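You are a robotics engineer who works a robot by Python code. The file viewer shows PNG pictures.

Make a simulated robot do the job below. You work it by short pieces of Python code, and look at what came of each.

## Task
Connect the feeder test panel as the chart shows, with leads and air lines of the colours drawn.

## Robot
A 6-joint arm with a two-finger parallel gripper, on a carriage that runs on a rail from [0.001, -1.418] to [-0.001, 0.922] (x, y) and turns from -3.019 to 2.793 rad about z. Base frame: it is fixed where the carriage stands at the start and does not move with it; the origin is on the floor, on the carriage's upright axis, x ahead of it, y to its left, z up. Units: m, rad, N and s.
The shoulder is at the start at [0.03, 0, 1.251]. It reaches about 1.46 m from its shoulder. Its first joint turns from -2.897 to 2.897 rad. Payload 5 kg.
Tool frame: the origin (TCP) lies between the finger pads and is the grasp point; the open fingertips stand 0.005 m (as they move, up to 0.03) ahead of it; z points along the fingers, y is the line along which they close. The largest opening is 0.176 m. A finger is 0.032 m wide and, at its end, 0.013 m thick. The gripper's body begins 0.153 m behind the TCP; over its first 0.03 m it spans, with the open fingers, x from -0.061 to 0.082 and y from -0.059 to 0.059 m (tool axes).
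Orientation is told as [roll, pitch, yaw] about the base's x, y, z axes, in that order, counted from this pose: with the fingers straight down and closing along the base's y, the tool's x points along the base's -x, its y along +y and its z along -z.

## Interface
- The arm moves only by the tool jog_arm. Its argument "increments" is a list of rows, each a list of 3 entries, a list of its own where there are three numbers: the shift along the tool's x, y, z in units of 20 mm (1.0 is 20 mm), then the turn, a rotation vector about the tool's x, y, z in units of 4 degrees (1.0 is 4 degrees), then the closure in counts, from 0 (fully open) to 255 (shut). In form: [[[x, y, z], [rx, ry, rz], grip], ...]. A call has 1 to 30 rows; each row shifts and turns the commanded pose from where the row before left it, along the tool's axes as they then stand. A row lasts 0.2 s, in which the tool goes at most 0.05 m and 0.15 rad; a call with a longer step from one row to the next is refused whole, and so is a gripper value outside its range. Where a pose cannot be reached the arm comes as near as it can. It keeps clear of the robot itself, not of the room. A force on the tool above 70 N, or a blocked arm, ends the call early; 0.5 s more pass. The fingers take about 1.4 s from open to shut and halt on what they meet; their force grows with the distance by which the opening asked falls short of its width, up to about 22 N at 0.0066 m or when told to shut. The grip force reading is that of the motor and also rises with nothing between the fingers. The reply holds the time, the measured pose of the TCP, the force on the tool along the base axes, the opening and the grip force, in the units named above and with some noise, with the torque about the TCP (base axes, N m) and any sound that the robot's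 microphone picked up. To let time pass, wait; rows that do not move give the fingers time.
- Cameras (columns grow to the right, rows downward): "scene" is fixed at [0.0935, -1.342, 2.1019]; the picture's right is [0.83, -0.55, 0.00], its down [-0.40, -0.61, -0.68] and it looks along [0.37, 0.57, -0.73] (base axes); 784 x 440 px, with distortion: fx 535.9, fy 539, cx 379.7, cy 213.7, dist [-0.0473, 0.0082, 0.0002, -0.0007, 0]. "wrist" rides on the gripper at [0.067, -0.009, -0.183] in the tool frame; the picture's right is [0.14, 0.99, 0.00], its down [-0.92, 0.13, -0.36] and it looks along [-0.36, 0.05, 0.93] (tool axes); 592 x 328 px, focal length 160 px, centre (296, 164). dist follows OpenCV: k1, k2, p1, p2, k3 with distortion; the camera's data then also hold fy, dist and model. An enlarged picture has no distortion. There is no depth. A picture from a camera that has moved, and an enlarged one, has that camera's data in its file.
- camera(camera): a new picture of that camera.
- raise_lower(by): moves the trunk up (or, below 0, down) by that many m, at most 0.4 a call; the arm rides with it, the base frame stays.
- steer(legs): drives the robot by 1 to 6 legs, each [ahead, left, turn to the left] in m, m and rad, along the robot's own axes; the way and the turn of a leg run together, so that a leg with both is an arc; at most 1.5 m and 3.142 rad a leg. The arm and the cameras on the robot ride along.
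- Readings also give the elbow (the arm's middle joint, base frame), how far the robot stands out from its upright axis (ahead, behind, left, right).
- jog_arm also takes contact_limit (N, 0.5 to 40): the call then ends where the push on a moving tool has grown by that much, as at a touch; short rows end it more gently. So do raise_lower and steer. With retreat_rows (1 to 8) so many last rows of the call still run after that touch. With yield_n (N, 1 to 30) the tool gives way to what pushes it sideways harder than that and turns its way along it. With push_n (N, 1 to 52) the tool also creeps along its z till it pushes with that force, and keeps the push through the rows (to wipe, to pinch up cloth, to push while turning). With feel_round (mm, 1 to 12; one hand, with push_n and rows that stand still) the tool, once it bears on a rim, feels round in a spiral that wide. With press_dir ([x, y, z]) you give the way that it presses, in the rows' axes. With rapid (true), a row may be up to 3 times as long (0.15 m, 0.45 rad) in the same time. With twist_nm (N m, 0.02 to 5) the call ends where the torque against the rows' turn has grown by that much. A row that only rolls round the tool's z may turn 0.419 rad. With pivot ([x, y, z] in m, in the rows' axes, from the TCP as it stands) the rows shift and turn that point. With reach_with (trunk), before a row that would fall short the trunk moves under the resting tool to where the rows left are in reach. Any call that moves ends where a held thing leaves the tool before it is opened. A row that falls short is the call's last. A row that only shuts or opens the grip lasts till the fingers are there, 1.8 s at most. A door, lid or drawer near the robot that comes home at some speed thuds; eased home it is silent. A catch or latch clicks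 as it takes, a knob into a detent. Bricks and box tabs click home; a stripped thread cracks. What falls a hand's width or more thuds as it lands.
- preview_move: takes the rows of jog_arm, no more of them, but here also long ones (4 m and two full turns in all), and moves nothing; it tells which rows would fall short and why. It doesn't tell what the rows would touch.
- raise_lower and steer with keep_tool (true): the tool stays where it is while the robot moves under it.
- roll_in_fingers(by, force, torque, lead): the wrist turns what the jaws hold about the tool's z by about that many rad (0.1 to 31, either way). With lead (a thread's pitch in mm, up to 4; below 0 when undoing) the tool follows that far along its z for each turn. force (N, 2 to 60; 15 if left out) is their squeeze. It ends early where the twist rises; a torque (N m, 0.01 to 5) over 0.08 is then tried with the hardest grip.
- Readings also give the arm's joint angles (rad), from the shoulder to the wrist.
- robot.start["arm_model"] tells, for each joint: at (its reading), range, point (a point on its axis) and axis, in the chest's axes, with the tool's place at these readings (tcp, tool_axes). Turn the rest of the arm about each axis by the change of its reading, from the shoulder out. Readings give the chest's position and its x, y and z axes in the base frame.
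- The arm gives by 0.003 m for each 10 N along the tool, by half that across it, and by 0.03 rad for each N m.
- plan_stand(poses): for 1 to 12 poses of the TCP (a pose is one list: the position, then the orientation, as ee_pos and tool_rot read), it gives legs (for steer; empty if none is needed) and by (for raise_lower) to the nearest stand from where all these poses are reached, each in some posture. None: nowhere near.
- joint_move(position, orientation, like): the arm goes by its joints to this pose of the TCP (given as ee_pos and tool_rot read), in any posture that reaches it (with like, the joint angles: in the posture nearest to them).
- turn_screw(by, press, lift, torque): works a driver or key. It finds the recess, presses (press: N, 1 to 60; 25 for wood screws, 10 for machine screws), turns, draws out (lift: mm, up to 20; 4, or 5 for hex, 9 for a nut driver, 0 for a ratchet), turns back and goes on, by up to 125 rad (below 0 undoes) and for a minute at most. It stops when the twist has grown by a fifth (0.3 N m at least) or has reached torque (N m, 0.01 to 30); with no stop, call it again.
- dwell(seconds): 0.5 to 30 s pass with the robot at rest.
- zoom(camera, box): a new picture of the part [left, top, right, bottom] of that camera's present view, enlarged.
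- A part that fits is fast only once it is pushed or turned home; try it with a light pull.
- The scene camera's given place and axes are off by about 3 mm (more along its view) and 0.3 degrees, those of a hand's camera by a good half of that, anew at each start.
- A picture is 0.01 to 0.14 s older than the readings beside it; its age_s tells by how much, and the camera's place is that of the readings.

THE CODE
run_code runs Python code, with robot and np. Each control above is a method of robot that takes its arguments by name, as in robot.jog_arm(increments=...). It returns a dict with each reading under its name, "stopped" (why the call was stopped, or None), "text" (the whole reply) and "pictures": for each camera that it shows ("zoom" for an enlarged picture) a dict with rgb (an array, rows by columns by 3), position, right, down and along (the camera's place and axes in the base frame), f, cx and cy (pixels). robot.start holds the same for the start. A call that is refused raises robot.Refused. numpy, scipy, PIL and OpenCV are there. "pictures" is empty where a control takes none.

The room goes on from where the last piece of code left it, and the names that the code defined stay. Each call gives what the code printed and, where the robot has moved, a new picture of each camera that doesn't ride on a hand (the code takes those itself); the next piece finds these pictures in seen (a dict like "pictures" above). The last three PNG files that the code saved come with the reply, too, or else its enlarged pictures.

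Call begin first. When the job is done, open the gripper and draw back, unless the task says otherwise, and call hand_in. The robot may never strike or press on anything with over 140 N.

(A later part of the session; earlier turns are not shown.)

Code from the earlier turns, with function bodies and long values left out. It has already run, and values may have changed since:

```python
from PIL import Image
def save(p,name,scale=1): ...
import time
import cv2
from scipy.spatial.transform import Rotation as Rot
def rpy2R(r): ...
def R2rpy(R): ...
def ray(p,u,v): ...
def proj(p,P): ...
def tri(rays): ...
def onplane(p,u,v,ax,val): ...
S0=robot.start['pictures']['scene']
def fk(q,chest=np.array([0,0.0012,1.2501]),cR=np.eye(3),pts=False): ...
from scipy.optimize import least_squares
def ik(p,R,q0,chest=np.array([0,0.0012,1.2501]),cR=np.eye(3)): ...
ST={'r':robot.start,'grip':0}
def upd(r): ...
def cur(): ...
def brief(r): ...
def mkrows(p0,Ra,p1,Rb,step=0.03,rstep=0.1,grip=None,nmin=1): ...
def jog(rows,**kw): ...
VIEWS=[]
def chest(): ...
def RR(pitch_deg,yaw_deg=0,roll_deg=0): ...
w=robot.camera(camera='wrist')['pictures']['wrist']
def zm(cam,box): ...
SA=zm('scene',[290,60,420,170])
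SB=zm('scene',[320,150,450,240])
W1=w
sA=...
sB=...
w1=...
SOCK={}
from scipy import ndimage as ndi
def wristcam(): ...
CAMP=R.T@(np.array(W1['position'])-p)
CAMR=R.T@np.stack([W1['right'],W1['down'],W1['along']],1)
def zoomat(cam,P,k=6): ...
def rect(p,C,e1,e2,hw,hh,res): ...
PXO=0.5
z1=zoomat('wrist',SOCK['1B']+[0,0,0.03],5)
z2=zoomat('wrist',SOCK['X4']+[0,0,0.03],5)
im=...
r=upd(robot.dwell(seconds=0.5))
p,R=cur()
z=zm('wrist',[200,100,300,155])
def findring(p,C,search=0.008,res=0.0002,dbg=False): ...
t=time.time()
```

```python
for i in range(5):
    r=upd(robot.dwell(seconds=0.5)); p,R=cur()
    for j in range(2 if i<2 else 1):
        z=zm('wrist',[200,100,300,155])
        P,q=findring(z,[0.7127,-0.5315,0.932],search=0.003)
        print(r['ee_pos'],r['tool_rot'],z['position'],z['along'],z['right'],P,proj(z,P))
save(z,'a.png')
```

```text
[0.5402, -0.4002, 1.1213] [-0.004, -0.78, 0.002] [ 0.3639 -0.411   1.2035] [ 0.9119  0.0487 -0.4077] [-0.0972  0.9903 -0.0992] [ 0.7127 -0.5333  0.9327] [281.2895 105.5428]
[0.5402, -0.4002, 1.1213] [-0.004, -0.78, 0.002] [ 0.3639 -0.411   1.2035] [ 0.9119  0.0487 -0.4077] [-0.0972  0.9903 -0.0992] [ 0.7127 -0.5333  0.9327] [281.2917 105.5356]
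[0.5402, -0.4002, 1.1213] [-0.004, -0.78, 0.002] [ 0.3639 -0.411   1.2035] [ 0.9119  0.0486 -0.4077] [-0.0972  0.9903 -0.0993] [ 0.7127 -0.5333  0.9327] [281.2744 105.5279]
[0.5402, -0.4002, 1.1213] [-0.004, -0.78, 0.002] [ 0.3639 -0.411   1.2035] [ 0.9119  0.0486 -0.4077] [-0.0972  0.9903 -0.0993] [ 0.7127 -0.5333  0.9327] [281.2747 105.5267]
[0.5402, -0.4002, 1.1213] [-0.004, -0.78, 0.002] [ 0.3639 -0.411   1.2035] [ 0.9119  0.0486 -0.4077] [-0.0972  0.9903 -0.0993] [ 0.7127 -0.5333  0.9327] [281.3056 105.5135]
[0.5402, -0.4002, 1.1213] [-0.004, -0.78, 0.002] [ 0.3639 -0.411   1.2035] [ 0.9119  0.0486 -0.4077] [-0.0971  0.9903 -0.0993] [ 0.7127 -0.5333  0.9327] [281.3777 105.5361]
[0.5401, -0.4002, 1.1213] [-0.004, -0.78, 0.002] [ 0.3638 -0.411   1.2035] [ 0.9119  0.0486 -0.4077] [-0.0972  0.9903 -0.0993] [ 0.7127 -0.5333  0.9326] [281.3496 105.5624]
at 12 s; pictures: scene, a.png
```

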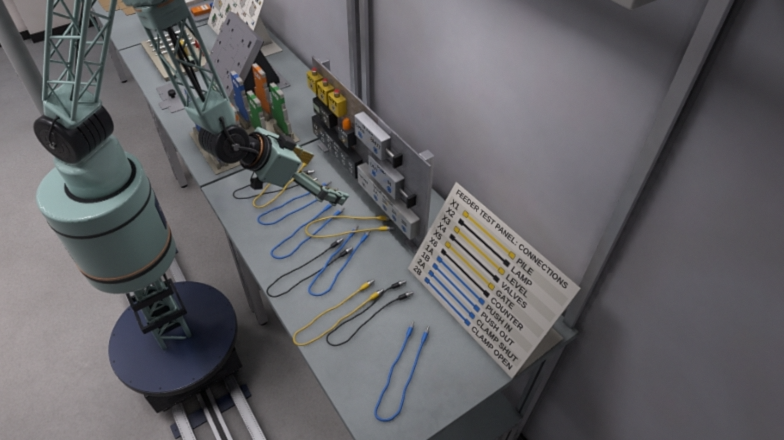

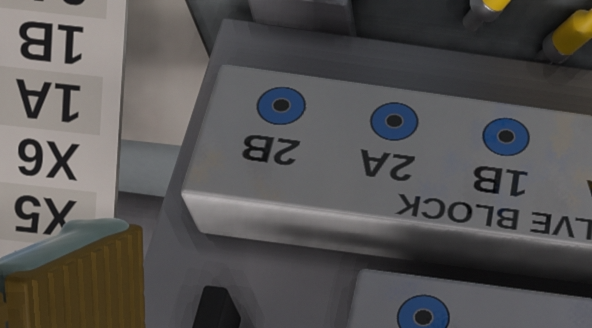

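```python
def pathcheck(p0,Ra,p1,Rb,q=None,ch=None,verbose=False):
    q=np.array(ST['r']['joint angles']) if q is None else q
    ch=chest() if ch is None else ch
    rv=Rot.from_matrix(Ra.T@Rb).as_rotvec()
    n=max(1,int(np.ceil(np.linalg.norm(p1-p0)/0.06)),int(np.ceil(np.linalg.norm(rv)/0.15)))
    ok=True; why=''
    for i in range(1,n+1):
        s=i/n; qn,e=ik(p0+(p1-p0)*s,Ra@Rot.from_rotvec(rv*s).as_matrix(),q,*ch)
        if e>1e-3: ok=False; why=f'unreach at {s:.2f} q={qn.round(2)}'
        elif abs(qn[5])<0.14: ok=False; why=f'singular at {s:.2f} q={qn.round(2)}'
        elif qn[3]>2.53: ok=False; why=f'elbow at {s:.2f} q={qn.round(2)}'
        elif np.abs(qn-q).max()>0.9: ok=False; why=f'jump at {s:.2f} q={qn.round(2)}'
        q=qn
        if not ok: break
    return ok,q,why
def settle(s=0.5): return upd(robot.dwell(seconds=s))
def err(p1,Rb):
    p,R=cur(); return p-np.asarray(p1), Rot.from_matrix(R@Rb.T).as_rotvec()
def goto(p1,Rb=None,step=0.03,rstep=0.1,check=True,**kw):
    p0,Ra=cur(); p1=np.asarray(p1,float); Rb=Ra if Rb is None else Rb
    if check:
        ok,q,why=pathcheck(p0,Ra,p1,Rb)
        if not ok: raise RuntimeError('path: '+why)
    r=jog(mkrows(p0,Ra,p1,Rb,step,rstep),**kw)
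    if r['stopped'] and 'contact_limit' not in kw: brief(r); raise RuntimeError('stopped '+str(r['stopped']))
    return r
OBS=[]
def survey(targets,k=4):
    settle(); out=[]
    for T in targets:
        z=zoomat('wrist',T,k); VIEWS.append(z); out.append(z)
    return out
survey([SOCK['1B']+[0,0,0.05],SOCK['X4']],4)
for tp,tR in [([0.60,-0.45,1.02],RR(40)),([0.60,-0.52,1.05],RR(45,20)),([0.58,-0.42,1.05],RR(50,-25)),([0.60,-0.42,1.10],RR(62,0,15)),([0.61,-0.40,1.0],RR(30,0,-12))]:
    try:
        r=goto(tp,tR)
    except RuntimeError as ex:
        print(ex); continue
    e0=err(tp,tR); survey([SOCK['1B']+[0,0,0.04]],3); print(e0,err(tp,tR),ST['r']['joint angles'])
im=np.vstack([np.hstack([v['rgb'] for v in VIEWS[-4:-2]]),np.hstack([v['rgb'] for v in VIEWS[-2:]])]); Image.fromarray(im).save('a.png')
```

```text
(array([ 0.0004,  0.0016, -0.0022]), array([ 0.0061, -0.0049,  0.0032])) (array([ 0.0004,  0.0019, -0.0021]), array([ 0.0023, -0.0039, -0.0001])) [0.901, 0.681, 0.0, 2.279, -1.103, -0.604, 0.255]
(array([0.0002, 0.    , 0.0001]), array([0.0022, 0.0044, 0.0075])) (array([ 0.0002,  0.    , -0.0001]), array([0.0005, 0.0006, 0.0016])) [1.044, 0.737, 0.0, 2.005, -1.799, -0.798, 0.567]
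path: elbow at 1.00 q=[ 0.78  0.66  0.    2.55 -0.32 -0.93 -0.03]
(array([-0.0012, -0.0007,  0.0011]), array([-0.0094,  0.0081, -0.0094])) (array([-0.0009, -0.0011,  0.0006]), array([-0.0027,  0.0021,  0.0009])) [1.058, 0.719, 0.0, 2.262, -1.435, -1.068, 0.316]
(array([ 0.0011, -0.0009,  0.0012]), array([ 0.0073, -0.0104,  0.0003])) (array([ 0.0015, -0.0006,  0.0012]), array([ 0.003 , -0.0074, -0.0013])) [0.675, 0.646, 0.0, 2.367, -0.354, -0.443, -0.251]
at 20 s; pictures: scene, a.png
```

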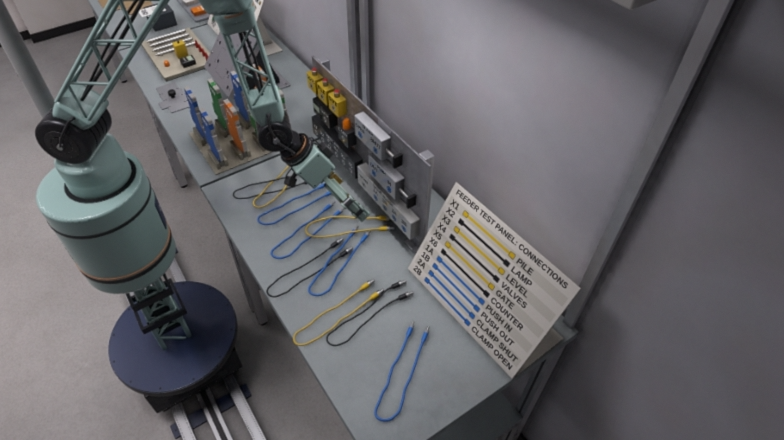

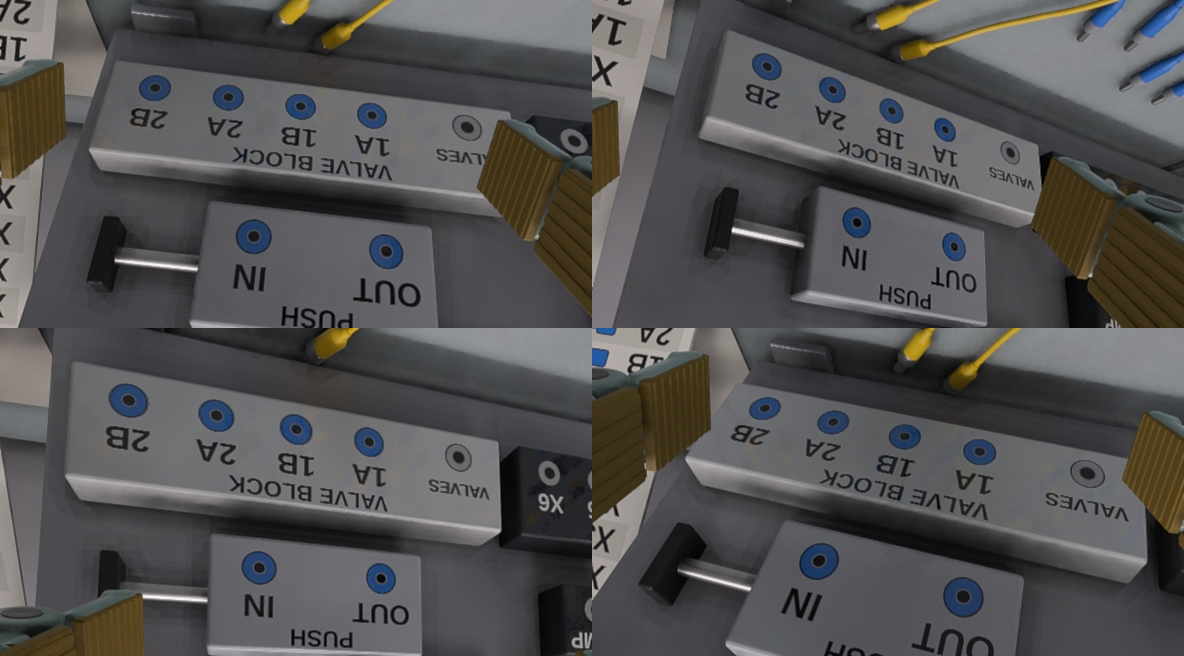

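```python
goto([0.60,-0.40,1.18],RR(45)); survey([SOCK['SHUT']+[0,0.03,-0.04]],3)
goto([0.60,-0.36,1.13],RR(60,10)); survey([SOCK['SHUT']+[0,0.03,-0.04],SOCK['LAMP']],3)
goto([0.58,-0.42,1.18],RR(45))
brief(ST['r'])
r=upd(robot.steer(legs=[[0,0.30,0]])); brief(r); print(r['text'])
survey([SOCK['PILE']+[0,0,-0.04],SOCK['X4']+[0,0,0.04]],3); brief(ST['r'])
im=np.vstack([np.hstack([v['rgb'] for v in VIEWS[-4:-2]]),np.hstack([v['rgb'] for v in VIEWS[-2:]])]); Image.fromarray(im).save('a.png')
```

```text
t=25.5 p=[0.5785, -0.4199, 1.1788] rot=[0.007, -0.782, 0.0] F=[0.8, 0.2, -0.9] T=[0.0, -0.02, -0.01] w=0.1761 gf=0.1 stop=None ["joints allow a turn about the tool's z of: [2.443, -3.491]"]
t=28.0 p=[0.5777, -0.123, 1.1794] rot=[-0.001, -0.784, -0.002] F=[1.1, 1.0, 0.1] T=[0.01, 0.01, -0.01] w=0.1761 gf=0.2 stop=None 
clock: 28.0
ee_pos: [0.5777, -0.123, 1.1794]
tool_rot: [-0.001, -0.784, -0.002]
contact_force: [1.1, 1.0, 0.1]
wrist_torque: [0.01, 0.01, -0.01]
gripper_width: 0.1761
gripper_force: 0.2
joint angles: [0.93, 0.407, 0.0, 2.33, -1.381, -0.614, 0.579]
elbow: [0.2079, 0.0613, 1.8302]
trunk travel left (down, up): [-0.218, 0.132]
robot x, y, heading: [-0.0013, 0.2993, -0.003]
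stands out: [0.594, 0.247, 0.853, 1.948]
chest position: [-0.0004, 0.2994, 1.2508]
chest axes: [[1.0, -0.0029, -0.0002], [0.0029, 1.0, 0.0], [0.0002, 0.0, 1.0]]
t=28.5 p=[0.5775, -0.1227, 1.1795] rot=[-0.001, -0.784, -0.002] F=[-0.4, 0.4, 0.3] T=[0.0, 0.0, 0.02] w=0.1761 gf=0.0 stop=None ['mean force: [-0.05, 0.09, -0.13]']
at 28 s; pictures: scene, a.png
```

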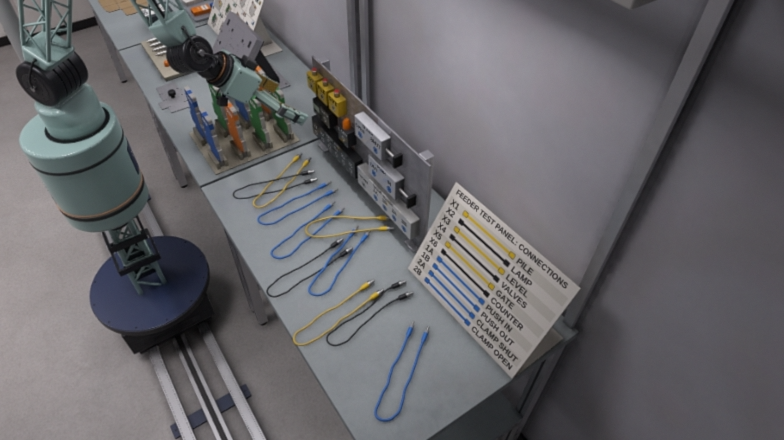

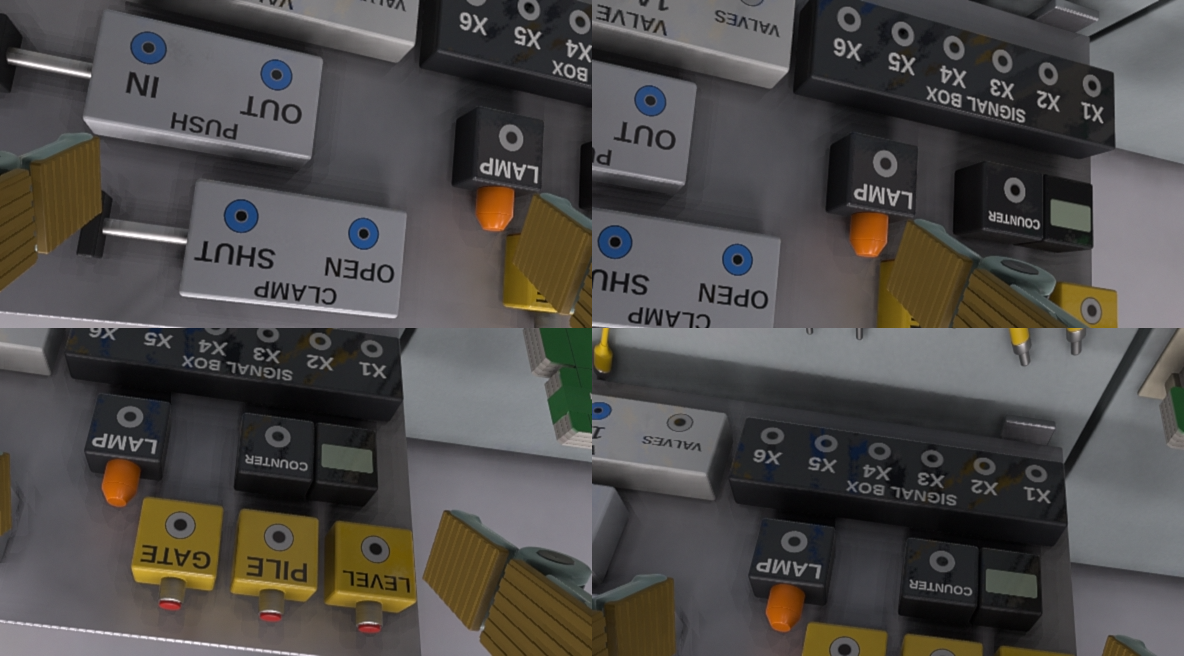

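```python
for tp,tR,T in [([0.62,-0.10,1.13],RR(45),[SOCK['PILE']+[0,-0.02,-0.05]]),([0.61,-0.11,1.02],RR(35),[SOCK['X4']+[0,0.02,0.04]]),([0.60,-0.20,1.05],RR(50,20),[SOCK['X4']+[0,0.02,0.04],SOCK['PILE']+[0,-0.02,-0.05]]),([0.60,-0.28,1.04],RR(40,-10),[SOCK['VALVES']+[0,0.0,0.04]]),([0.6,-0.33,1.16],RR(50,0),[SOCK['OPEN']+[0,0.0,-0.04]])]:
    try: goto(tp,tR)
    except RuntimeError as ex: print(ex); continue
    survey(T,3); print(err(tp,tR))
def collect(views):
    obs=[]
    for i,v in enumerate(views):
        H,W=v['rgb'].shape[:2]
        for k,C in SOCK.items():
            uv=proj(v,C+np.array([[0,.015,.015],[0,-.015,.015],[0,.015,-.015],[0,-.015,-.015]]))
            if (uv<0).any() or (uv[:,0]>W).any() or (uv[:,1]>H).any(): continue
            P,q=findring(v,C,search=0.008)
            if q>0.8: obs.append((i,k,proj(v,P),q))
    return obs
t=time.time(); OBS=collect(VIEWS); print(len(VIEWS),len(OBS),time.time()-t)
from collections import Counter; print(Counter(o[1] for o in OBS))
```

```text
(array([ 0.0001,  0.0001, -0.0012]), array([-0.0007,  0.0014, -0.0037]))
(array([-0.0005, -0.0001,  0.    ]), array([ 0.0008, -0.0041,  0.0066]))
(array([0.0025, 0.0001, 0.0019]), array([ 0.0011, -0.001 , -0.0033]))
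(array([-0.0031,  0.0001, -0.002 ]), array([-0.0043,  0.0019, -0.0003]))
(array([ 0.0017, -0.0015,  0.0014]), array([ 0.0064, -0.0013,  0.0047]))
17 99 27.617836952209473
Counter({'OUT': 10, 'IN': 9, 'VALVES': 8, 'X6': 7, 'LAMP': 7, '1B': 6, '1A': 6, 'X4': 6, '2B': 5, '2A': 5, 'X5': 5, 'X3': 4, 'OPEN': 4, 'X2': 3, 'X1': 3, 'SHUT': 3, 'COUNTER': 3, 'LEVEL': 3, 'PILE': 1, 'GATE': 1})
at 38 s; pictures: scene, 080_zoom.png, 083_zoom.png, 086_zoom.png
```

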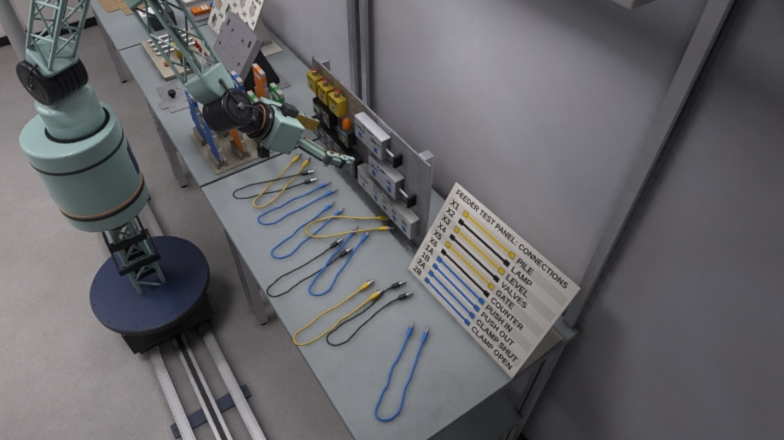

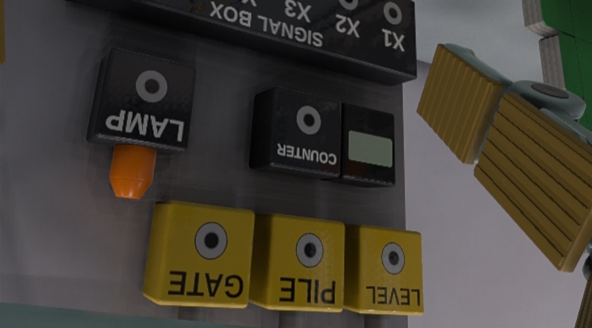

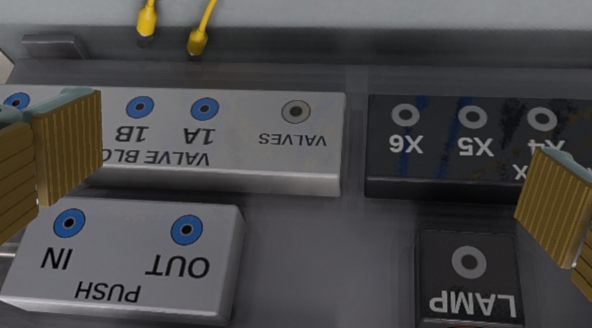

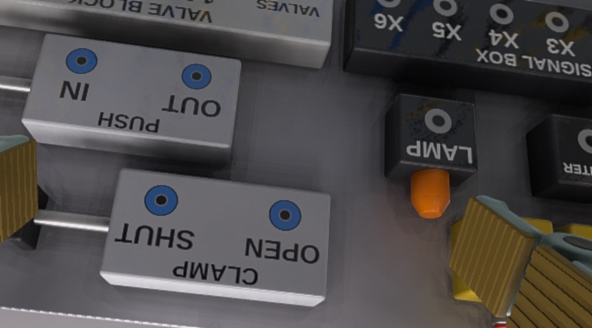

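```python
NAMES=list(SOCK.keys())
def camfrom(v,x,mode):
    if mode=='tool':
        p,R=v['tool']; Rc=R@CAMR@Rot.from_rotvec(x[3:6]).as_matrix(); pc=p+R@(CAMP+x[:3])
    else:
        Rc0=np.stack([v['right'],v['down'],v['along']],1); Rc=Rc0@Rot.from_rotvec(x[3:6]).as_matrix(); pc=v['position']+Rc0@CAMR.T@x[:3]
    return dict(position=pc,right=Rc[:,0],down=Rc[:,1],along=Rc[:,2],f=v['f']*(1+x[6]),cx=v['cx'],cy=v['cy'],rgb=v['rgb'])
def ba(mode):
    def f(x):
        cams=[camfrom(v,x,mode) for v in VIEWS]; X=x[7:].reshape(-1,3)
        res=[(proj(cams[i],X[NAMES.index(k)])-uv)*np.linalg.norm(X[NAMES.index(k)]-cams[i]['position'])/cams[i]['f']*1000 for i,k,uv,q in OBS]
        return np.r_[np.concatenate(res),x[:3]/0.003*0.5,x[3:6]/0.005*0.5,x[6]/0.003*0.5]
    s=least_squares(f,np.r_[np.zeros(7),np.concatenate([SOCK[k] for k in NAMES])],loss='soft_l1',f_scale=1.0)
    r=s.fun[:-7].reshape(-1,2); print(mode,'rms mm',r.std(),s.x[:7])
    for i in range(len(VIEWS)):
        m=[j for j,o in enumerate(OBS) if o[0]==i]
        if m: print(i,len(m),r[m].mean(0).round(2),r[m].std(0).round(2),end=' | ')
    print(); return s.x
xa=ba('tool'); xb=ba('cam')
for k,a,b in zip(NAMES,xa[7:].reshape(-1,3),xb[7:].reshape(-1,3)): print(k,a,b)
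for v in VIEWS:
    p,R=v['tool']; print(R.T@(v['position']-p), Rot.from_matrix(CAMR.T@R.T@np.stack([v['right'],v['down'],v['along']],1)).as_rotvec())
```

```text
tool rms mm 0.6582456380741496 [ 0.0014  0.003  -0.0014  0.0012 -0.0013  0.0038  0.0006]
0 7 [ 0.29 -0.33] [0.14 0.13] | 1 7 [ 0.23 -0.27] [0.22 0.22] | 2 7 [-0.75  0.17] [0.18 0.1 ] | 3 7 [0.4  1.79] [0.27 0.12] | 4 8 [-0.18 -0.25] [0.11 0.29] | 5 7 [ 0.24 -0.53] [0.13 0.18] | 6 8 [-0.18  0.14] [0.31 0.39] | 7 5 [-0.92  0.04] [0.26 0.32] | 8 10 [-0.76  0.24] [0.47 0.3 ] | 10 2 [ 0.11 -0.15] [0.13 0.1 ] | 11 1 [-0.12 -0.42] [0. 0.] | 12 1 [-0.34  0.01] [0. 0.] | 13 8 [ 0.21 -0.32] [0.33 0.34] | 14 5 [0.42 0.06] [0.72 0.2 ] | 15 9 [0.04 0.63] [0.28 0.24] | 16 7 [ 1.56 -0.58] [0.45 0.3 ] | 
cam rms mm 0.6346722002973727 [ 0.0038 -0.003  -0.0006  0.0001  0.0024  0.0042  0.0004]
0 7 [0.64 0.09] [0.21 0.05] | 1 7 [ 0.48 -0.26] [0.32 0.32] | 2 7 [-0.06  1.32] [0.05 0.11] | 3 7 [-0.45 -0.53] [0.23 0.13] | 4 8 [ 1.16 -1.16] [0.49 0.32] | 5 7 [-0.57  0.25] [0.33 0.27] | 6 8 [ 0.37 -0.15] [0.36 0.3 ] | 7 5 [-0.38 -0.16] [0.18 0.17] | 8 10 [-0.25  0.12] [0.18 0.23] | 10 2 [-0.19  0.59] [0.09 0.19] | 11 1 [-0.41  0.23] [0. 0.] | 12 1 [-0.09 -0.02] [0. 0.] | 13 8 [0.4  0.09] [0.39 0.09] | 14 5 [0.5  0.05] [0.72 0.1 ] | 15 9 [-0.6  -0.32] [0.34 0.34] | 16 7 [-0.6   0.81] [0.41 0.29] | 
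2B [ 0.7095 -0.5283  0.9312] [ 0.7053 -0.5331  0.9329]
2A [ 0.7092 -0.478   0.9313] [ 0.7051 -0.4832  0.933 ]
1B [ 0.7084 -0.4279  0.9318] [ 0.706  -0.4331  0.9322]
1A [ 0.7081 -0.3778  0.932 ] [ 0.7057 -0.3829  0.9323]
VALVES [ 0.7075 -0.3099  0.9325] [ 0.7055 -0.3148  0.9323]
X6 [ 0.7067 -0.232   0.9331] [ 0.7059 -0.2371  0.932 ]
X5 [ 0.7041 -0.1874  0.9352] [ 0.7049 -0.191   0.9323]
X4 [ 0.7042 -0.1419  0.9352] [ 0.7044 -0.1448  0.9323]
X3 [ 0.7025 -0.0981  0.9368] [ 0.7004 -0.1023  0.9351]
X2 [ 0.6979 -0.0568  0.9397] [ 0.6994 -0.058   0.9359]
X1 [ 0.6965 -0.0136  0.9407] [ 0.6985 -0.0135  0.9364]
IN [ 0.7083 -0.4499  1.0272] [ 0.7061 -0.4551  1.0273]
OUT [ 0.7078 -0.3697  1.0273] [ 0.7056 -0.375   1.0275]
SHUT [ 0.704  -0.3798  1.1235] [ 0.7068 -0.3849  1.122 ]
OPEN [ 0.7043 -0.3004  1.1233] [ 0.7062 -0.3045  1.1221]
COUNTER [ 0.6992 -0.0868  1.0407] [ 0.7    -0.0892  1.0387]
LEVEL [ 0.7045 -0.0073  1.1232] [ 0.7044 -0.0093  1.122 ]
PILE [0.9042 0.0612 1.1278] [0.8399 0.0136 1.1254]
GATE [ 0.8233 -0.0945  1.1258] [ 0.5598 -0.2161  1.1187]
LAMP [ 0.7042 -0.1964  1.0391] [ 0.7039 -0.2005  1.0377]
[ 0.0675 -0.0112 -0.1824] [-0.0021 -0.0008 -0.0011]
[ 0.0675 -0.0112 -0.1824] [-0.0021 -0.0008 -0.0011]
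[ 0.0673 -0.0105 -0.1829] [ 0.0004 -0.0029 -0.0028]
[ 0.0656 -0.0081 -0.185 ] [-0.0008 -0.0007 -0.0019]
[ 0.065  -0.0105 -0.1833] [ 0.0001 -0.0026  0.0005]
[ 0.0682 -0.0104 -0.1833] [ 0.0004  0.0001 -0.0018]
[ 0.0655 -0.0115 -0.1839] [ 0.0002 -0.0004 -0.0023]
[ 0.0661 -0.0101 -0.1841] [ 0.0013 -0.0018 -0.0022]
[ 0.0661 -0.0101 -0.1841] [ 0.0013 -0.0018 -0.0022]
[ 0.0669 -0.0101 -0.1825] [ 0.0009 -0.0006 -0.0013]
[ 0.0669 -0.0101 -0.1825] [ 0.0009 -0.0006 -0.0013]
[ 0.0674 -0.0089 -0.1836] [ 0.0001  0.0015 -0.0034]
[ 0.0668 -0.009  -0.1839] [ 0.0009 -0.0024 -0.0014]
[ 0.0683 -0.0086 -0.1849] [ 0.0012 -0.002  -0.0006]
[ 0.0683 -0.0086 -0.1849] [ 0.0012 -0.002  -0.0006]
[ 0.0654 -0.01   -0.1843] [ 0.0013 -0.0003  0.0008]
[ 0.0673 -0.0085 -0.1847] [ 0.0017 -0.0008 -0.0018]
at 38 s; pictures: none, as the robot has not moved
```

```python
for k,y in zip(['X6','X5','X4','X3','X2','X1'],np.linspace(-0.2345,-0.0045,6)): SOCK[k]=np.array([0.7065,y,0.932])
for k,y in [('2B',-0.5305),('2A',-0.4805),('1B',-0.4305),('1A',-0.3805),('VALVES',-0.3125)]: SOCK[k]=np.array([0.7065,y,0.932])
for k,y,zz in [('IN',-0.4525,1.027),('OUT',-0.3725,1.027),('SHUT',-0.3825,1.122),('OPEN',-0.3025,1.122),('LAMP',-0.197,1.037),('COUNTER',-0.083,1.037),('LEVEL',-0.007,1.122),('PILE',-0.077,1.122),('GATE',-0.147,1.122)]: SOCK[k]=np.array([0.7065,y,zz])
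OBS=collect(VIEWS); print(len(OBS),Counter(o[1] for o in OBS))
groups=[];G=[]
for v in VIEWS:
    if not G or np.linalg.norm(v['position']-G[-1]['position'])>1e-3: G.append(v)
    groups.append(len(G)-1)
def ba2():
    nG=len(G)
    def cams_of(x):
        D=x[7:7+6*nG].reshape(-1,6); out=[]
        for v,g in zip(VIEWS,groups):
            Rc0=np.stack([v['right'],v['down'],v['along']],1)
            Rc=Rc0@Rot.from_rotvec(D[g,3:]).as_matrix(); pc=v['position']+D[g,:3]
            out.append(dict(position=pc,right=Rc[:,0],down=Rc[:,1],along=Rc[:,2],f=v['f']*(1+x[6]),cx=v['cx'],cy=v['cy']))
        return out
    def f(x):
        cams=cams_of(x); X=x[7+6*nG:].reshape(-1,3)
        res=[(proj(cams[i],X[NAMES.index(k)])-uv)/0.15 for i,k,uv,q in OBS]
        pr=[]
        for g,v in enumerate(G):
            c=cams[VIEWS.index(v) if False else groups.index(g)]
            Rc=np.stack([c['right'],c['down'],c['along']],1)
            # implied tool pose
            Rt=Rc@(CAMR@Rot.from_rotvec(x[3:6]).as_matrix()).T; pt=c['position']-Rt@(CAMP+x[:3])
            p,R=v['tool']; pr.append(np.r_[(pt-p)/0.0007,Rot.from_matrix(Rt@R.T).as_rotvec()/0.0012])
        return np.r_[np.concatenate(res),np.concatenate(pr),(CAMP+x[:3]-[0.0669,-0.0098,-0.1837])/0.002,x[3:6]/0.004,x[6]/0.002]
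    s=least_squares(f,np.r_[np.zeros(7+6*nG),np.concatenate([SOCK[k] for k in NAMES])],loss='soft_l1',f_scale=2.0,x_scale=0.001,max_nfev=30)
    n=2*len(OBS); print('px rms',s.fun[:n].std()*0.15,s.x[:7]); print((s.fun[n:n+6*nG].reshape(-1,6)*[.7,.7,.7,1.2,1.2,1.2]).round(2))
    return s.x,s.x[7+6*nG:].reshape(-1,3)
xc,X=ba2()
for k,a in zip(NAMES,X): print(k,a)
```

```text
121 Counter({'LAMP': 11, 'OUT': 10, 'IN': 9, 'VALVES': 8, 'X6': 7, 'X5': 7, 'X4': 7, 'COUNTER': 7, '1B': 6, '1A': 6, 'X3': 6, 'X1': 6, '2B': 5, '2A': 5, 'X2': 5, 'OPEN': 4, 'SHUT': 3, 'LEVEL': 3, 'PILE': 3, 'GATE': 3})
px rms 0.021995425427225164 [ 0.0001  0.0016 -0.002  -0.0003 -0.0033  0.0035  0.0008]
[[ 0.22  0.2  -0.84  0.27 -0.33  0.24]
 [ 0.49 -0.63  0.2  -0.51 -0.13 -0.01]
 [ 0.28  1.11  1.18 -0.   -0.55  0.67]
 [ 0.14  0.04 -0.08  0.48  0.09 -1.16]
 [-0.69 -0.4  -0.32 -0.39  0.16  0.2 ]
 [ 0.22 -0.66  0.31  0.15 -0.23  0.73]
 [ 0.43 -1.23 -0.28 -0.67 -0.04 -1.18]
 [-0.05  0.05 -0.23  0.29 -0.2   0.37]
 [ 0.32  0.57 -0.1   0.03 -0.08  0.3 ]
 [ 0.08 -0.08  0.1  -0.04 -0.04 -0.58]
 [-1.38 -0.1  -0.63  0.1   0.43 -0.33]
 [ 0.27  0.14  0.76  0.69  0.31 -0.19]
 [-0.86  1.04  0.11  0.38  0.68  0.32]]
2B [ 0.7084 -0.5299  0.9344]
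2A [ 0.7083 -0.4799  0.9345]
1B [ 0.7084 -0.43    0.9344]
1A [ 0.7084 -0.38    0.9344]
VALVES [ 0.7083 -0.3121  0.9345]
X6 [ 0.7082 -0.2343  0.9345]
X5 [ 0.7082 -0.1883  0.9345]
X4 [ 0.7082 -0.1424  0.9345]
X3 [ 0.7082 -0.0964  0.9344]
X2 [ 0.7081 -0.0504  0.9345]
X1 [ 0.7081 -0.0045  0.9345]
IN [ 0.7085 -0.452   1.0293]
OUT [ 0.7084 -0.3721  1.0293]
SHUT [ 0.7084 -0.3821  1.1242]
OPEN [ 0.7084 -0.3021  1.1242]
COUNTER [ 0.7083 -0.0824  1.0393]
LEVEL [ 0.7084 -0.0075  1.1243]
PILE [ 0.7085 -0.0774  1.1243]
GATE [ 0.7086 -0.1474  1.1242]
LAMP [ 0.7083 -0.1974  1.0393]
at 38 s; pictures: none, as the robot has not moved
```

```python
for k,a in zip(NAMES,X): SOCK[k]=np.array([0.7083,a[1],a[2]])
XF=0.7083
CP=CAMP+xc[:3]; CR=CAMR@Rot.from_rotvec(xc[3:6]).as_matrix(); FS=1+xc[6]
# mean offset of the reported camera pose from the calibrated one
d=[];rv=[]
for v in G:
    p,R=v['tool']; d.append(R.T@(v['position']-p)-CP); rv.append(Rot.from_matrix(CR.T@R.T@np.stack([v['right'],v['down'],v['along']],1)).as_rotvec())
DCP=np.mean(d,0); DCR=Rot.from_rotvec(np.mean(rv,0)).as_matrix(); print(CP,CR,DCP,np.mean(rv,0))
def camat(p,R,z):
    Rc=R@CR
    return dict(position=p+R@CP,right=Rc[:,0],down=Rc[:,1],along=Rc[:,2],f=z['f0']*FS,f0=z['f0'],cx=z['cx'],cy=z['cy'],rgb=z.get('rgb'),tool=(p,R),cam='wrist')
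def wfix(z):
    z['f0']=z['f']; p,R=cur()
    Rc=np.stack([z['right'],z['down'],z['along']],1); Rc=Rot.from_matrix(Rc).as_matrix()@DCR.T
    R2=Rc@CR.T; p2=z['position']-R2@(CP+DCP)
    Rm=R@Rot.from_rotvec(0.4*Rot.from_matrix(R.T@R2).as_rotvec()).as_matrix()
    o=camat(0.6*p+0.4*p2,Rm,z); o['read']=(p,R); return o
def wz(P,k=4): return wfix(zoomat('wrist',P,k))
def wfull(): return wfix(robot.camera(camera='wrist')['pictures']['wrist'])
def incam(P): return camat(*cur(),dict(f0=159.9,cx=296,cy=164))
# clear the view, then scene calibration
goto([0.52,-0.15,1.2],RR(25)); settle(); brief(ST['r']); print(ST['r']['joint angles'])
SV=[zoomat('scene',P,6) for P in (SOCK['1B']+[0,0,0.03],SOCK['X4']+[0,0,0.03],SOCK['GATE']+[0,-0.05,-0.03])]
so=[]
for i,v in enumerate(SV):
    for k,C in SOCK.items():
        uv=proj(v,C)
        if 20<uv[0]<760 and 20<uv[1]<420:
            P,q=findring(v,C,search=0.012); print(i,k,(P-C).round(4),round(float(q),2),end='; ')
            if q>0.75: so.append((i,k,proj(v,P)))
save(wfull(),'a.png',2)
```

```text
[ 0.0672 -0.0087 -0.183 ] [[ 0.1325 -0.9234 -0.3603]
 [ 0.9912  0.1235  0.0479]
 [ 0.0003 -0.3635  0.9316]] [-0.0004 -0.0011 -0.0007] [ 0.0007  0.0022 -0.005 ]
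t=40.1 p=[0.521, -0.1479, 1.1988] rot=[-0.004, -0.434, -0.003] F=[-0.5, 0.1, -0.6] T=[-0.03, -0.05, 0.0] w=0.1758 gf=0.1 stop=None ['mean force: [0.06, -0.32, -0.18]']
[0.901, 0.326, 0.0, 2.173, -2.361, -0.487, 1.569]
0 2B [ 0.     -0.0172  0.026 ] 0.12; 0 2A [ 0.      0.0039 -0.0043] 0.54; 0 1B [ 0.     -0.0182  0.0236] 0.13; 0 1A [ 0.     -0.0204  0.0236] 0.12; 0 VALVES [ 0.     -0.0164  0.0179] 0.08; 0 X6 [ 0.     -0.014   0.0091] 0.23; 0 IN [ 0.     -0.0077  0.0133] 0.48; 0 OUT [ 0.     -0.0086  0.0136] 0.44; 1 X6 [ 0.     -0.0133  0.0091] 0.24; 1 X5 [ 0.     -0.0096  0.0089] 0.35; 1 X4 [ 0.     -0.0092  0.0091] 0.38; 1 X3 [ 0.     -0.0021 -0.0016] 0.53; 1 X2 [ 0.      0.0122 -0.0024] 0.37; 1 X1 [ 0.     -0.0132 -0.004 ] 0.34; 1 OUT [ 0.     -0.0084  0.0136] 0.44; 1 SHUT [ 0.     -0.0078  0.012 ] 0.81; 1 OPEN [ 0.     -0.0087  0.0123] 0.84; 1 COUNTER [ 0.     -0.0118  0.0145] 0.57; 1 LAMP [ 0.     -0.0103  0.014 ] 0.52; 2 X4 [ 0.     -0.0132  0.0089] 0.23; 2 X3 [ 0.    -0.014  0.009] 0.2; 2 X2 [ 0.     -0.0093  0.0097] 0.36; 2 X1 [ 0.     -0.0128 -0.0042] 0.36; 2 SHUT [ 0.     -0.0077  0.0119] 0.81; 2 OPEN [ 0.     -0.0086  0.0122] 0.83; 2 COUNTER [ 0.     -0.0117  0.0144] 0.64; 2 PILE [ 0.     -0.0112  0.0128] 0.78; 2 GATE [ 0.     -0.0104  0.0127] 0.81; 2 LAMP [ 0.     -0.0102  0.0138] 0.5;
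at 40 s; pictures: scene, a.png
```

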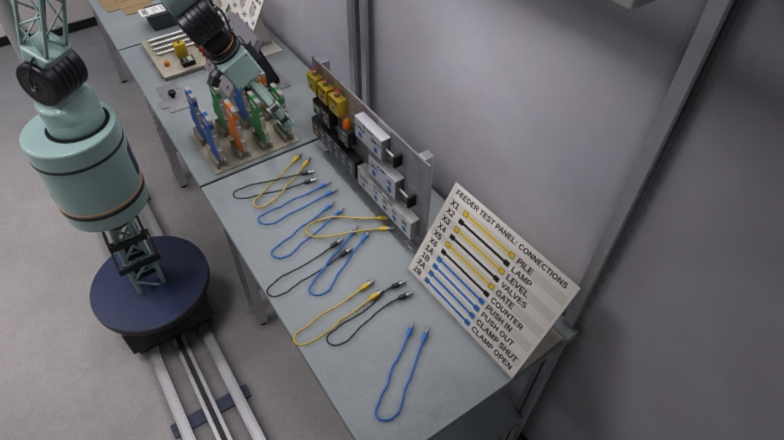

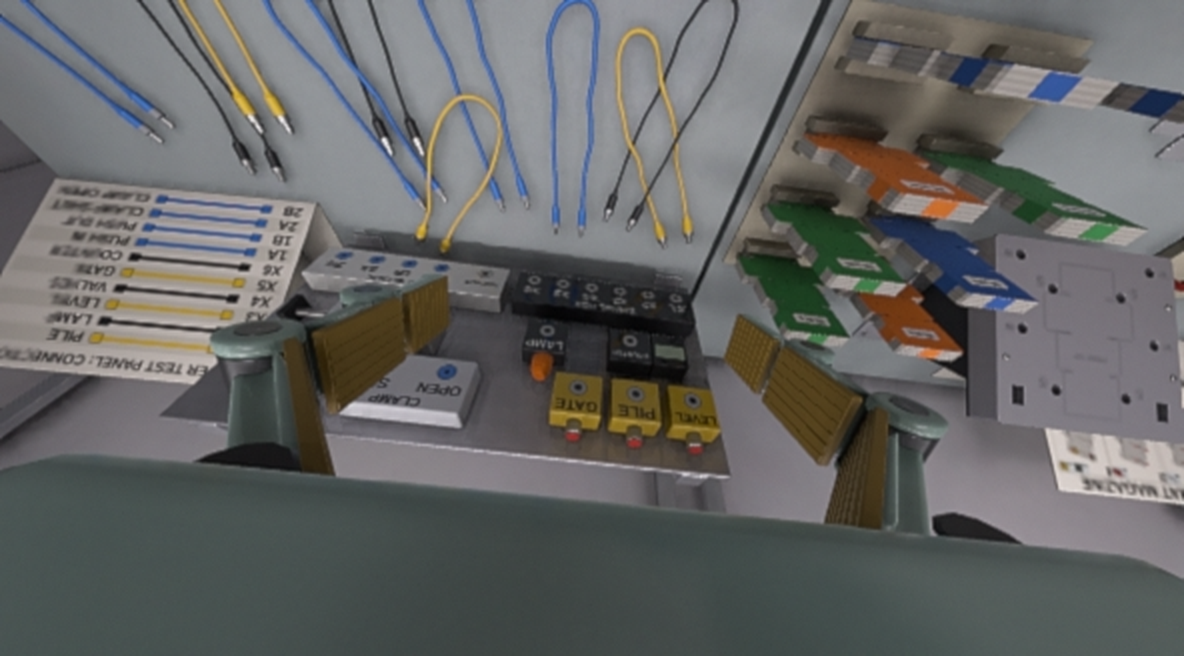

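```python
so=[]
for i,v in enumerate(SV):
    for k,C in SOCK.items():
        uv=proj(v,C)
        if 25<uv[0]<760 and 25<uv[1]<420:
            P,q=findring(v,C+[0,-0.010,0.0145],search=0.006)
            if q>0.7: so.append((i,k,proj(v,P)))
def sfix(v,x=None):
    x=XS if x is None else x
    Rc=Rot.from_matrix(np.stack([v['right'],v['down'],v['along']],1)).as_matrix()@Rot.from_rotvec(x[3:6]).as_matrix()
    o=dict(v); o.update(position=v['position']+x[:3],right=Rc[:,0],down=Rc[:,1],along=Rc[:,2]); return o
def f(x): return np.r_[np.concatenate([(proj(sfix(SV[i],x),SOCK[k])-uv)/0.2 for i,k,uv in so]),x[:3]/0.005,x[3:]/0.007]
s=least_squares(f,np.zeros(6),loss='soft_l1',x_scale=0.001); XS=s.x; print(len(so),XS,s.fun[:-6].std()*0.2)
def sz(P,k=6): return sfix(zoomat('scene',P,k))
def tiles(boxes): return [wfix(zm('wrist',b)) for b in boxes]
TB=[[100,0,297,109],[295,0,492,109],[100,60,297,169],[295,60,492,169]]
MAPV=[]
goto([0.45,-0.15,1.12],RR(15)); settle(); print(ST['r']['joint angles']); MAPV+=tiles(TB)
r=upd(robot.steer(legs=[[0,-0.30,0]])); settle(); MAPV+=tiles(TB)
r=upd(robot.steer(legs=[[0,-0.25,0]])); settle(); MAPV+=tiles(TB); brief(ST['r'])
def mosaic(views,z,x0,x1,y0,y1,res=0.0007):
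    xs=np.arange(x1,x0,-res); ys=np.arange(y1,y0,-res)
    Y,Xg=np.meshgrid(ys,xs); P=np.stack([Xg,Y,np.full_like(Y,z)],-1)
    out=np.zeros(P.shape[:2]+(3,),np.uint8); best=np.full(P.shape[:2],1e9)
    for v in views:
        uv=proj(v,P).astype(np.float32); H,W=v['rgb'].shape[:2]
        D=P-v['position']; ok=(uv[...,0]>1)&(uv[...,0]<W-1)&(uv[...,1]>1)&(uv[...,1]<H-1)&(D@v['along']>0.02)
        sc=np.where(ok,np.linalg.norm(D,axis=-1)/v['f']**0.5,1e9)
        im=cv2.remap(np.asarray(v['rgb']).astype(np.uint8),uv[...,0]-PXO,uv[...,1]-PXO,cv2.INTER_CUBIC)
        m=sc<best; out[m]=im[m]; best[m]=sc[m]
    return out
def grid(im,x1,y1,res,stepm=0.05):
    im=np.ascontiguousarray(im); H,W=im.shape[:2]
    for y in np.arange(np.floor(y1/stepm)*stepm,y1-W*res,-stepm):
        u=int(round((y1-y)/res)); cv2.line(im,(u,0),(u,8),(255,0,0),1); cv2.putText(im,f'{y:.2f}',(u-18,20),0,0.38,(255,0,0),1)
    for x in np.arange(np.floor(x1/stepm)*stepm,x1-H*res,-stepm):
        v=int(round((x1-x)/res)); cv2.line(im,(0,v),(8,v),(255,0,0),1); cv2.putText(im,f'{x:.2f}',(10,v+4),0,0.38,(255,0,0),1)
    return im
Image.fromarray(grid(mosaic(MAPV,0.855,0.28,0.76,-1.0,0.1,0.0007),0.76,0.1,0.0007)).save('a.png')
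```

```text
29 [-0.0005  0.0002  0.0005 -0.0035 -0.0027  0.0015] 0.09611654581512082
[0.929, 0.396, 0.0, 2.236, -2.59, -0.407, 1.71]
t=47.2 p=[0.4525, -0.6974, 1.1215] rot=[0.001, -0.262, 0.006] F=[-0.5, -0.2, -0.2] T=[-0.03, -0.04, 0.01] w=0.1758 gf=0.1 stop=None ['mean force: [-0.08, 0.16, 0.25]']
at 47 s; pictures: scene, a.png
```

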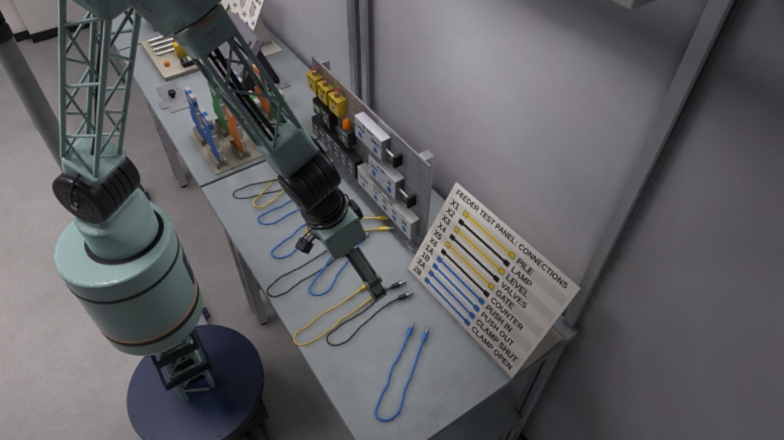

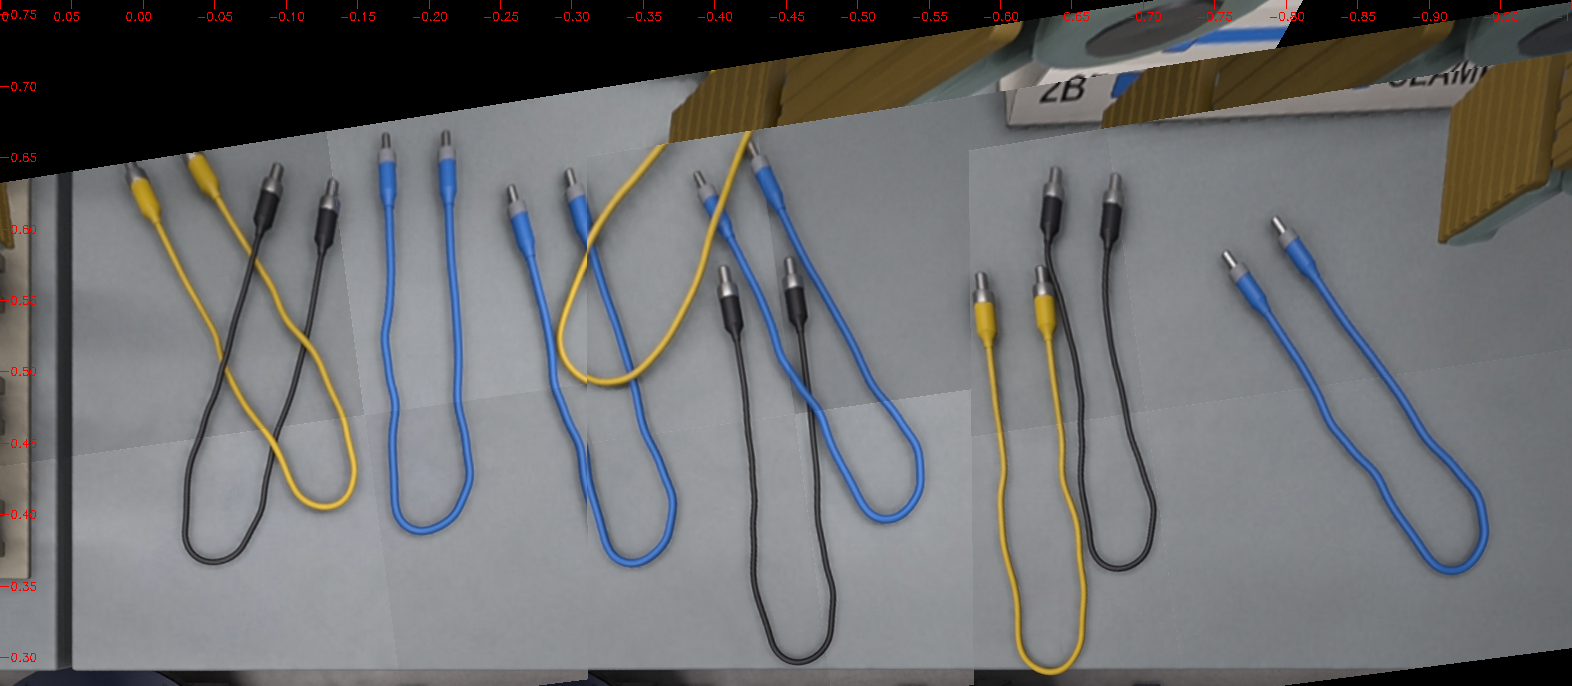

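```python
def grip(g,extra=1):
    ST['grip']=g
    return upd(robot.jog_arm(increments=[[[0,0,0],[0,0,0],g]]*(1+extra)))
goto([0.58,-0.72,1.00],RR(25))
for g in [190,205,220,235,255]:
    r=grip(g); print(g,r['gripper_width'],r['gripper_force'],r['ee_pos'],r['clock'])
r=grip(215); brief(r)
settle(); p,R=cur()
save(wfull(),'a.png',2); save(sz(p+R@[0,0,-0.06],4),'b.png',1.5); save(wz(p+R@[0,0,0.02],4),'c.png',2)
```

```text
190 0.0453 0.1 [0.5801, -0.7207, 1.002] 51.2
205 0.0343 0.1 [0.5801, -0.7207, 1.002] 52.0
220 0.0247 0.2 [0.5801, -0.7207, 1.002] 52.8
235 0.0132 0.1 [0.5801, -0.7207, 1.002] 53.6
255 0.0001 15.8 [0.5801, -0.7207, 1.002] 54.6
t=55.6 p=[0.5801, -0.7207, 1.002] rot=[0.001, -0.432, 0.002] F=[0.0, -0.1, -0.7] T=[0.0, 0.03, -0.01] w=0.0282 gf=0.0 stop=None ['mean force: [0.03, 0.11, 0.02]', "joints allow a turn about the tool's z of: [2.094, -3.84]"]
at 56 s; pictures: scene, a.png, b.png, c.png
```

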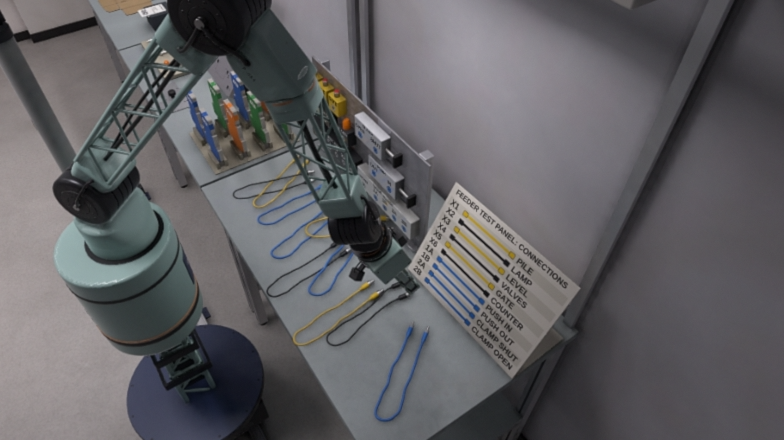

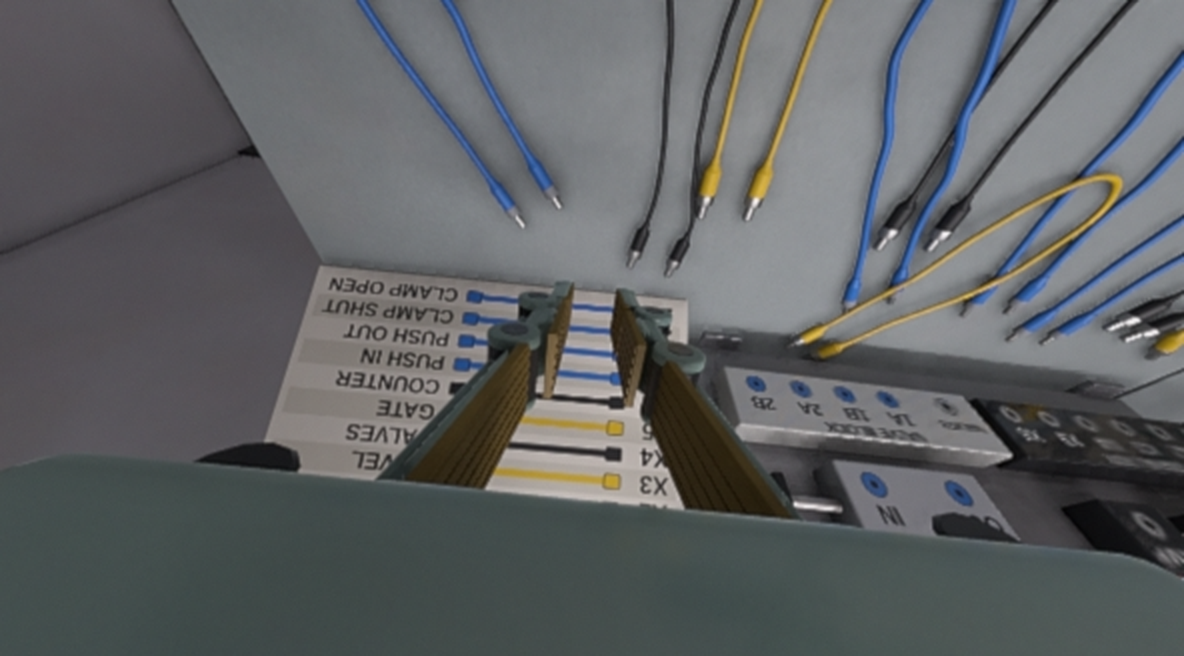

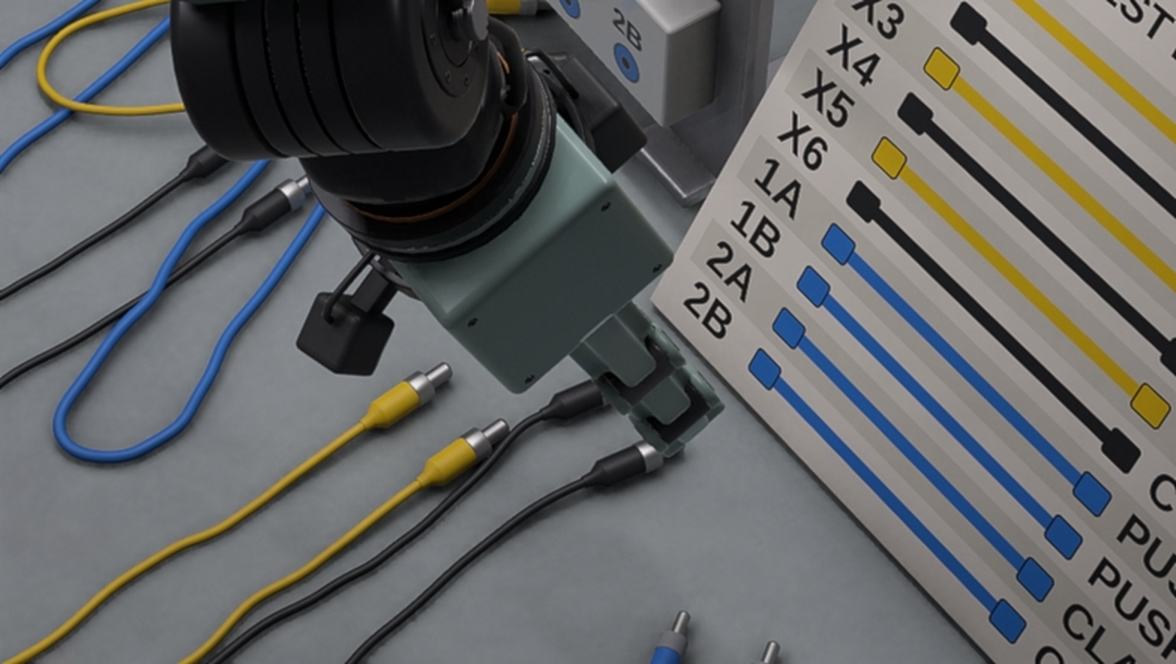

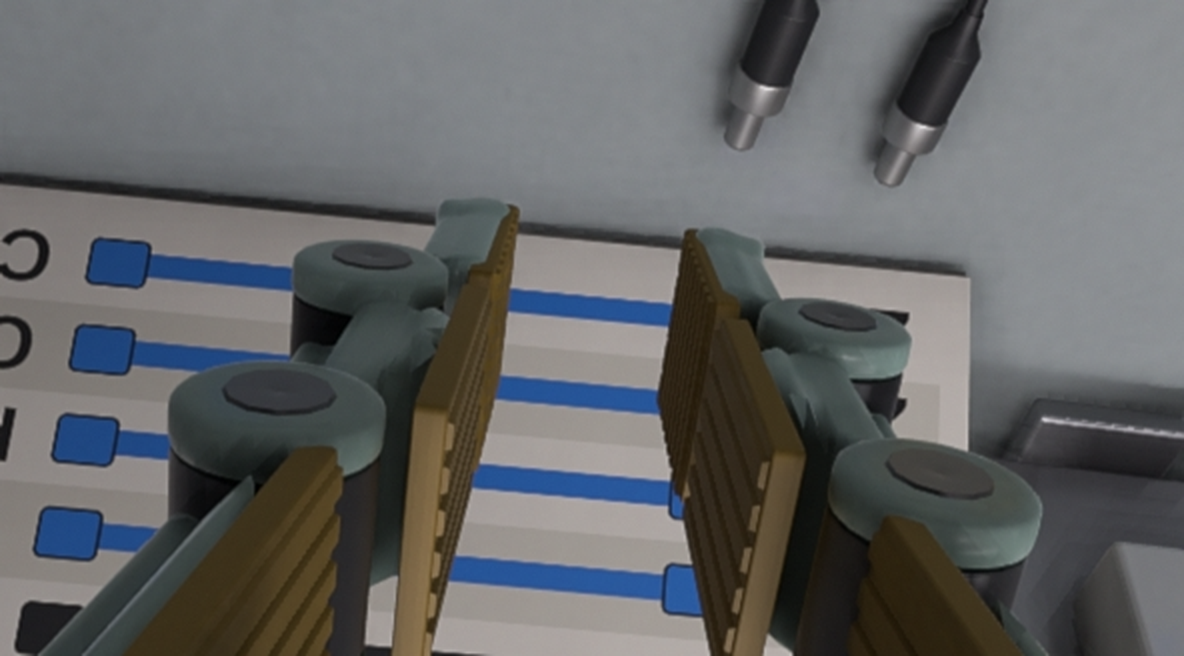

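```python
z=wz(p+R@[0,0,0.02],4)
def toolcam(z):
    return camat(np.zeros(3),np.eye(3),z)
tc=toolcam(z)
for u,v in [(518,207),(686,231),(659,400)]:
    print(onplane(tc,u/2,v/2,0,0.016 if v<300 else -0.016), onplane(tc,u/2,v/2,1,0.0141*(1 if u>600 else -1)))
r=grip(235)
goto([0.58,-0.70,1.00],RR(25))
r=upd(robot.steer(legs=[[0,0.17,0]])); 
goto([0.60,-0.535,0.92],RR(25)); settle(); brief(ST['r']); print(ST['r']['joint angles'])
save(wfull(),'a.png',2)
```

```text
[ 0.016  -0.0138  0.0287] [ 0.0127 -0.0141  0.0423]
[0.016  0.0148 0.0273] [0.0175 0.0141 0.0213]
[-0.016   0.0152  0.0301] [-0.012   0.0141  0.0199]
t=60.9 p=[0.5987, -0.5337, 0.9179] rot=[-0.002, -0.44, 0.0] F=[0.8, -0.2, 0.4] T=[0.01, -0.02, 0.0] w=0.0142 gf=0.2 stop=None ['mean force: [-0.14, 0.19, -0.22]']
[0.82, 0.796, 0.0, 2.164, -1.192, -0.34, 0.403]
at 61 s; pictures: scene, a.png
```

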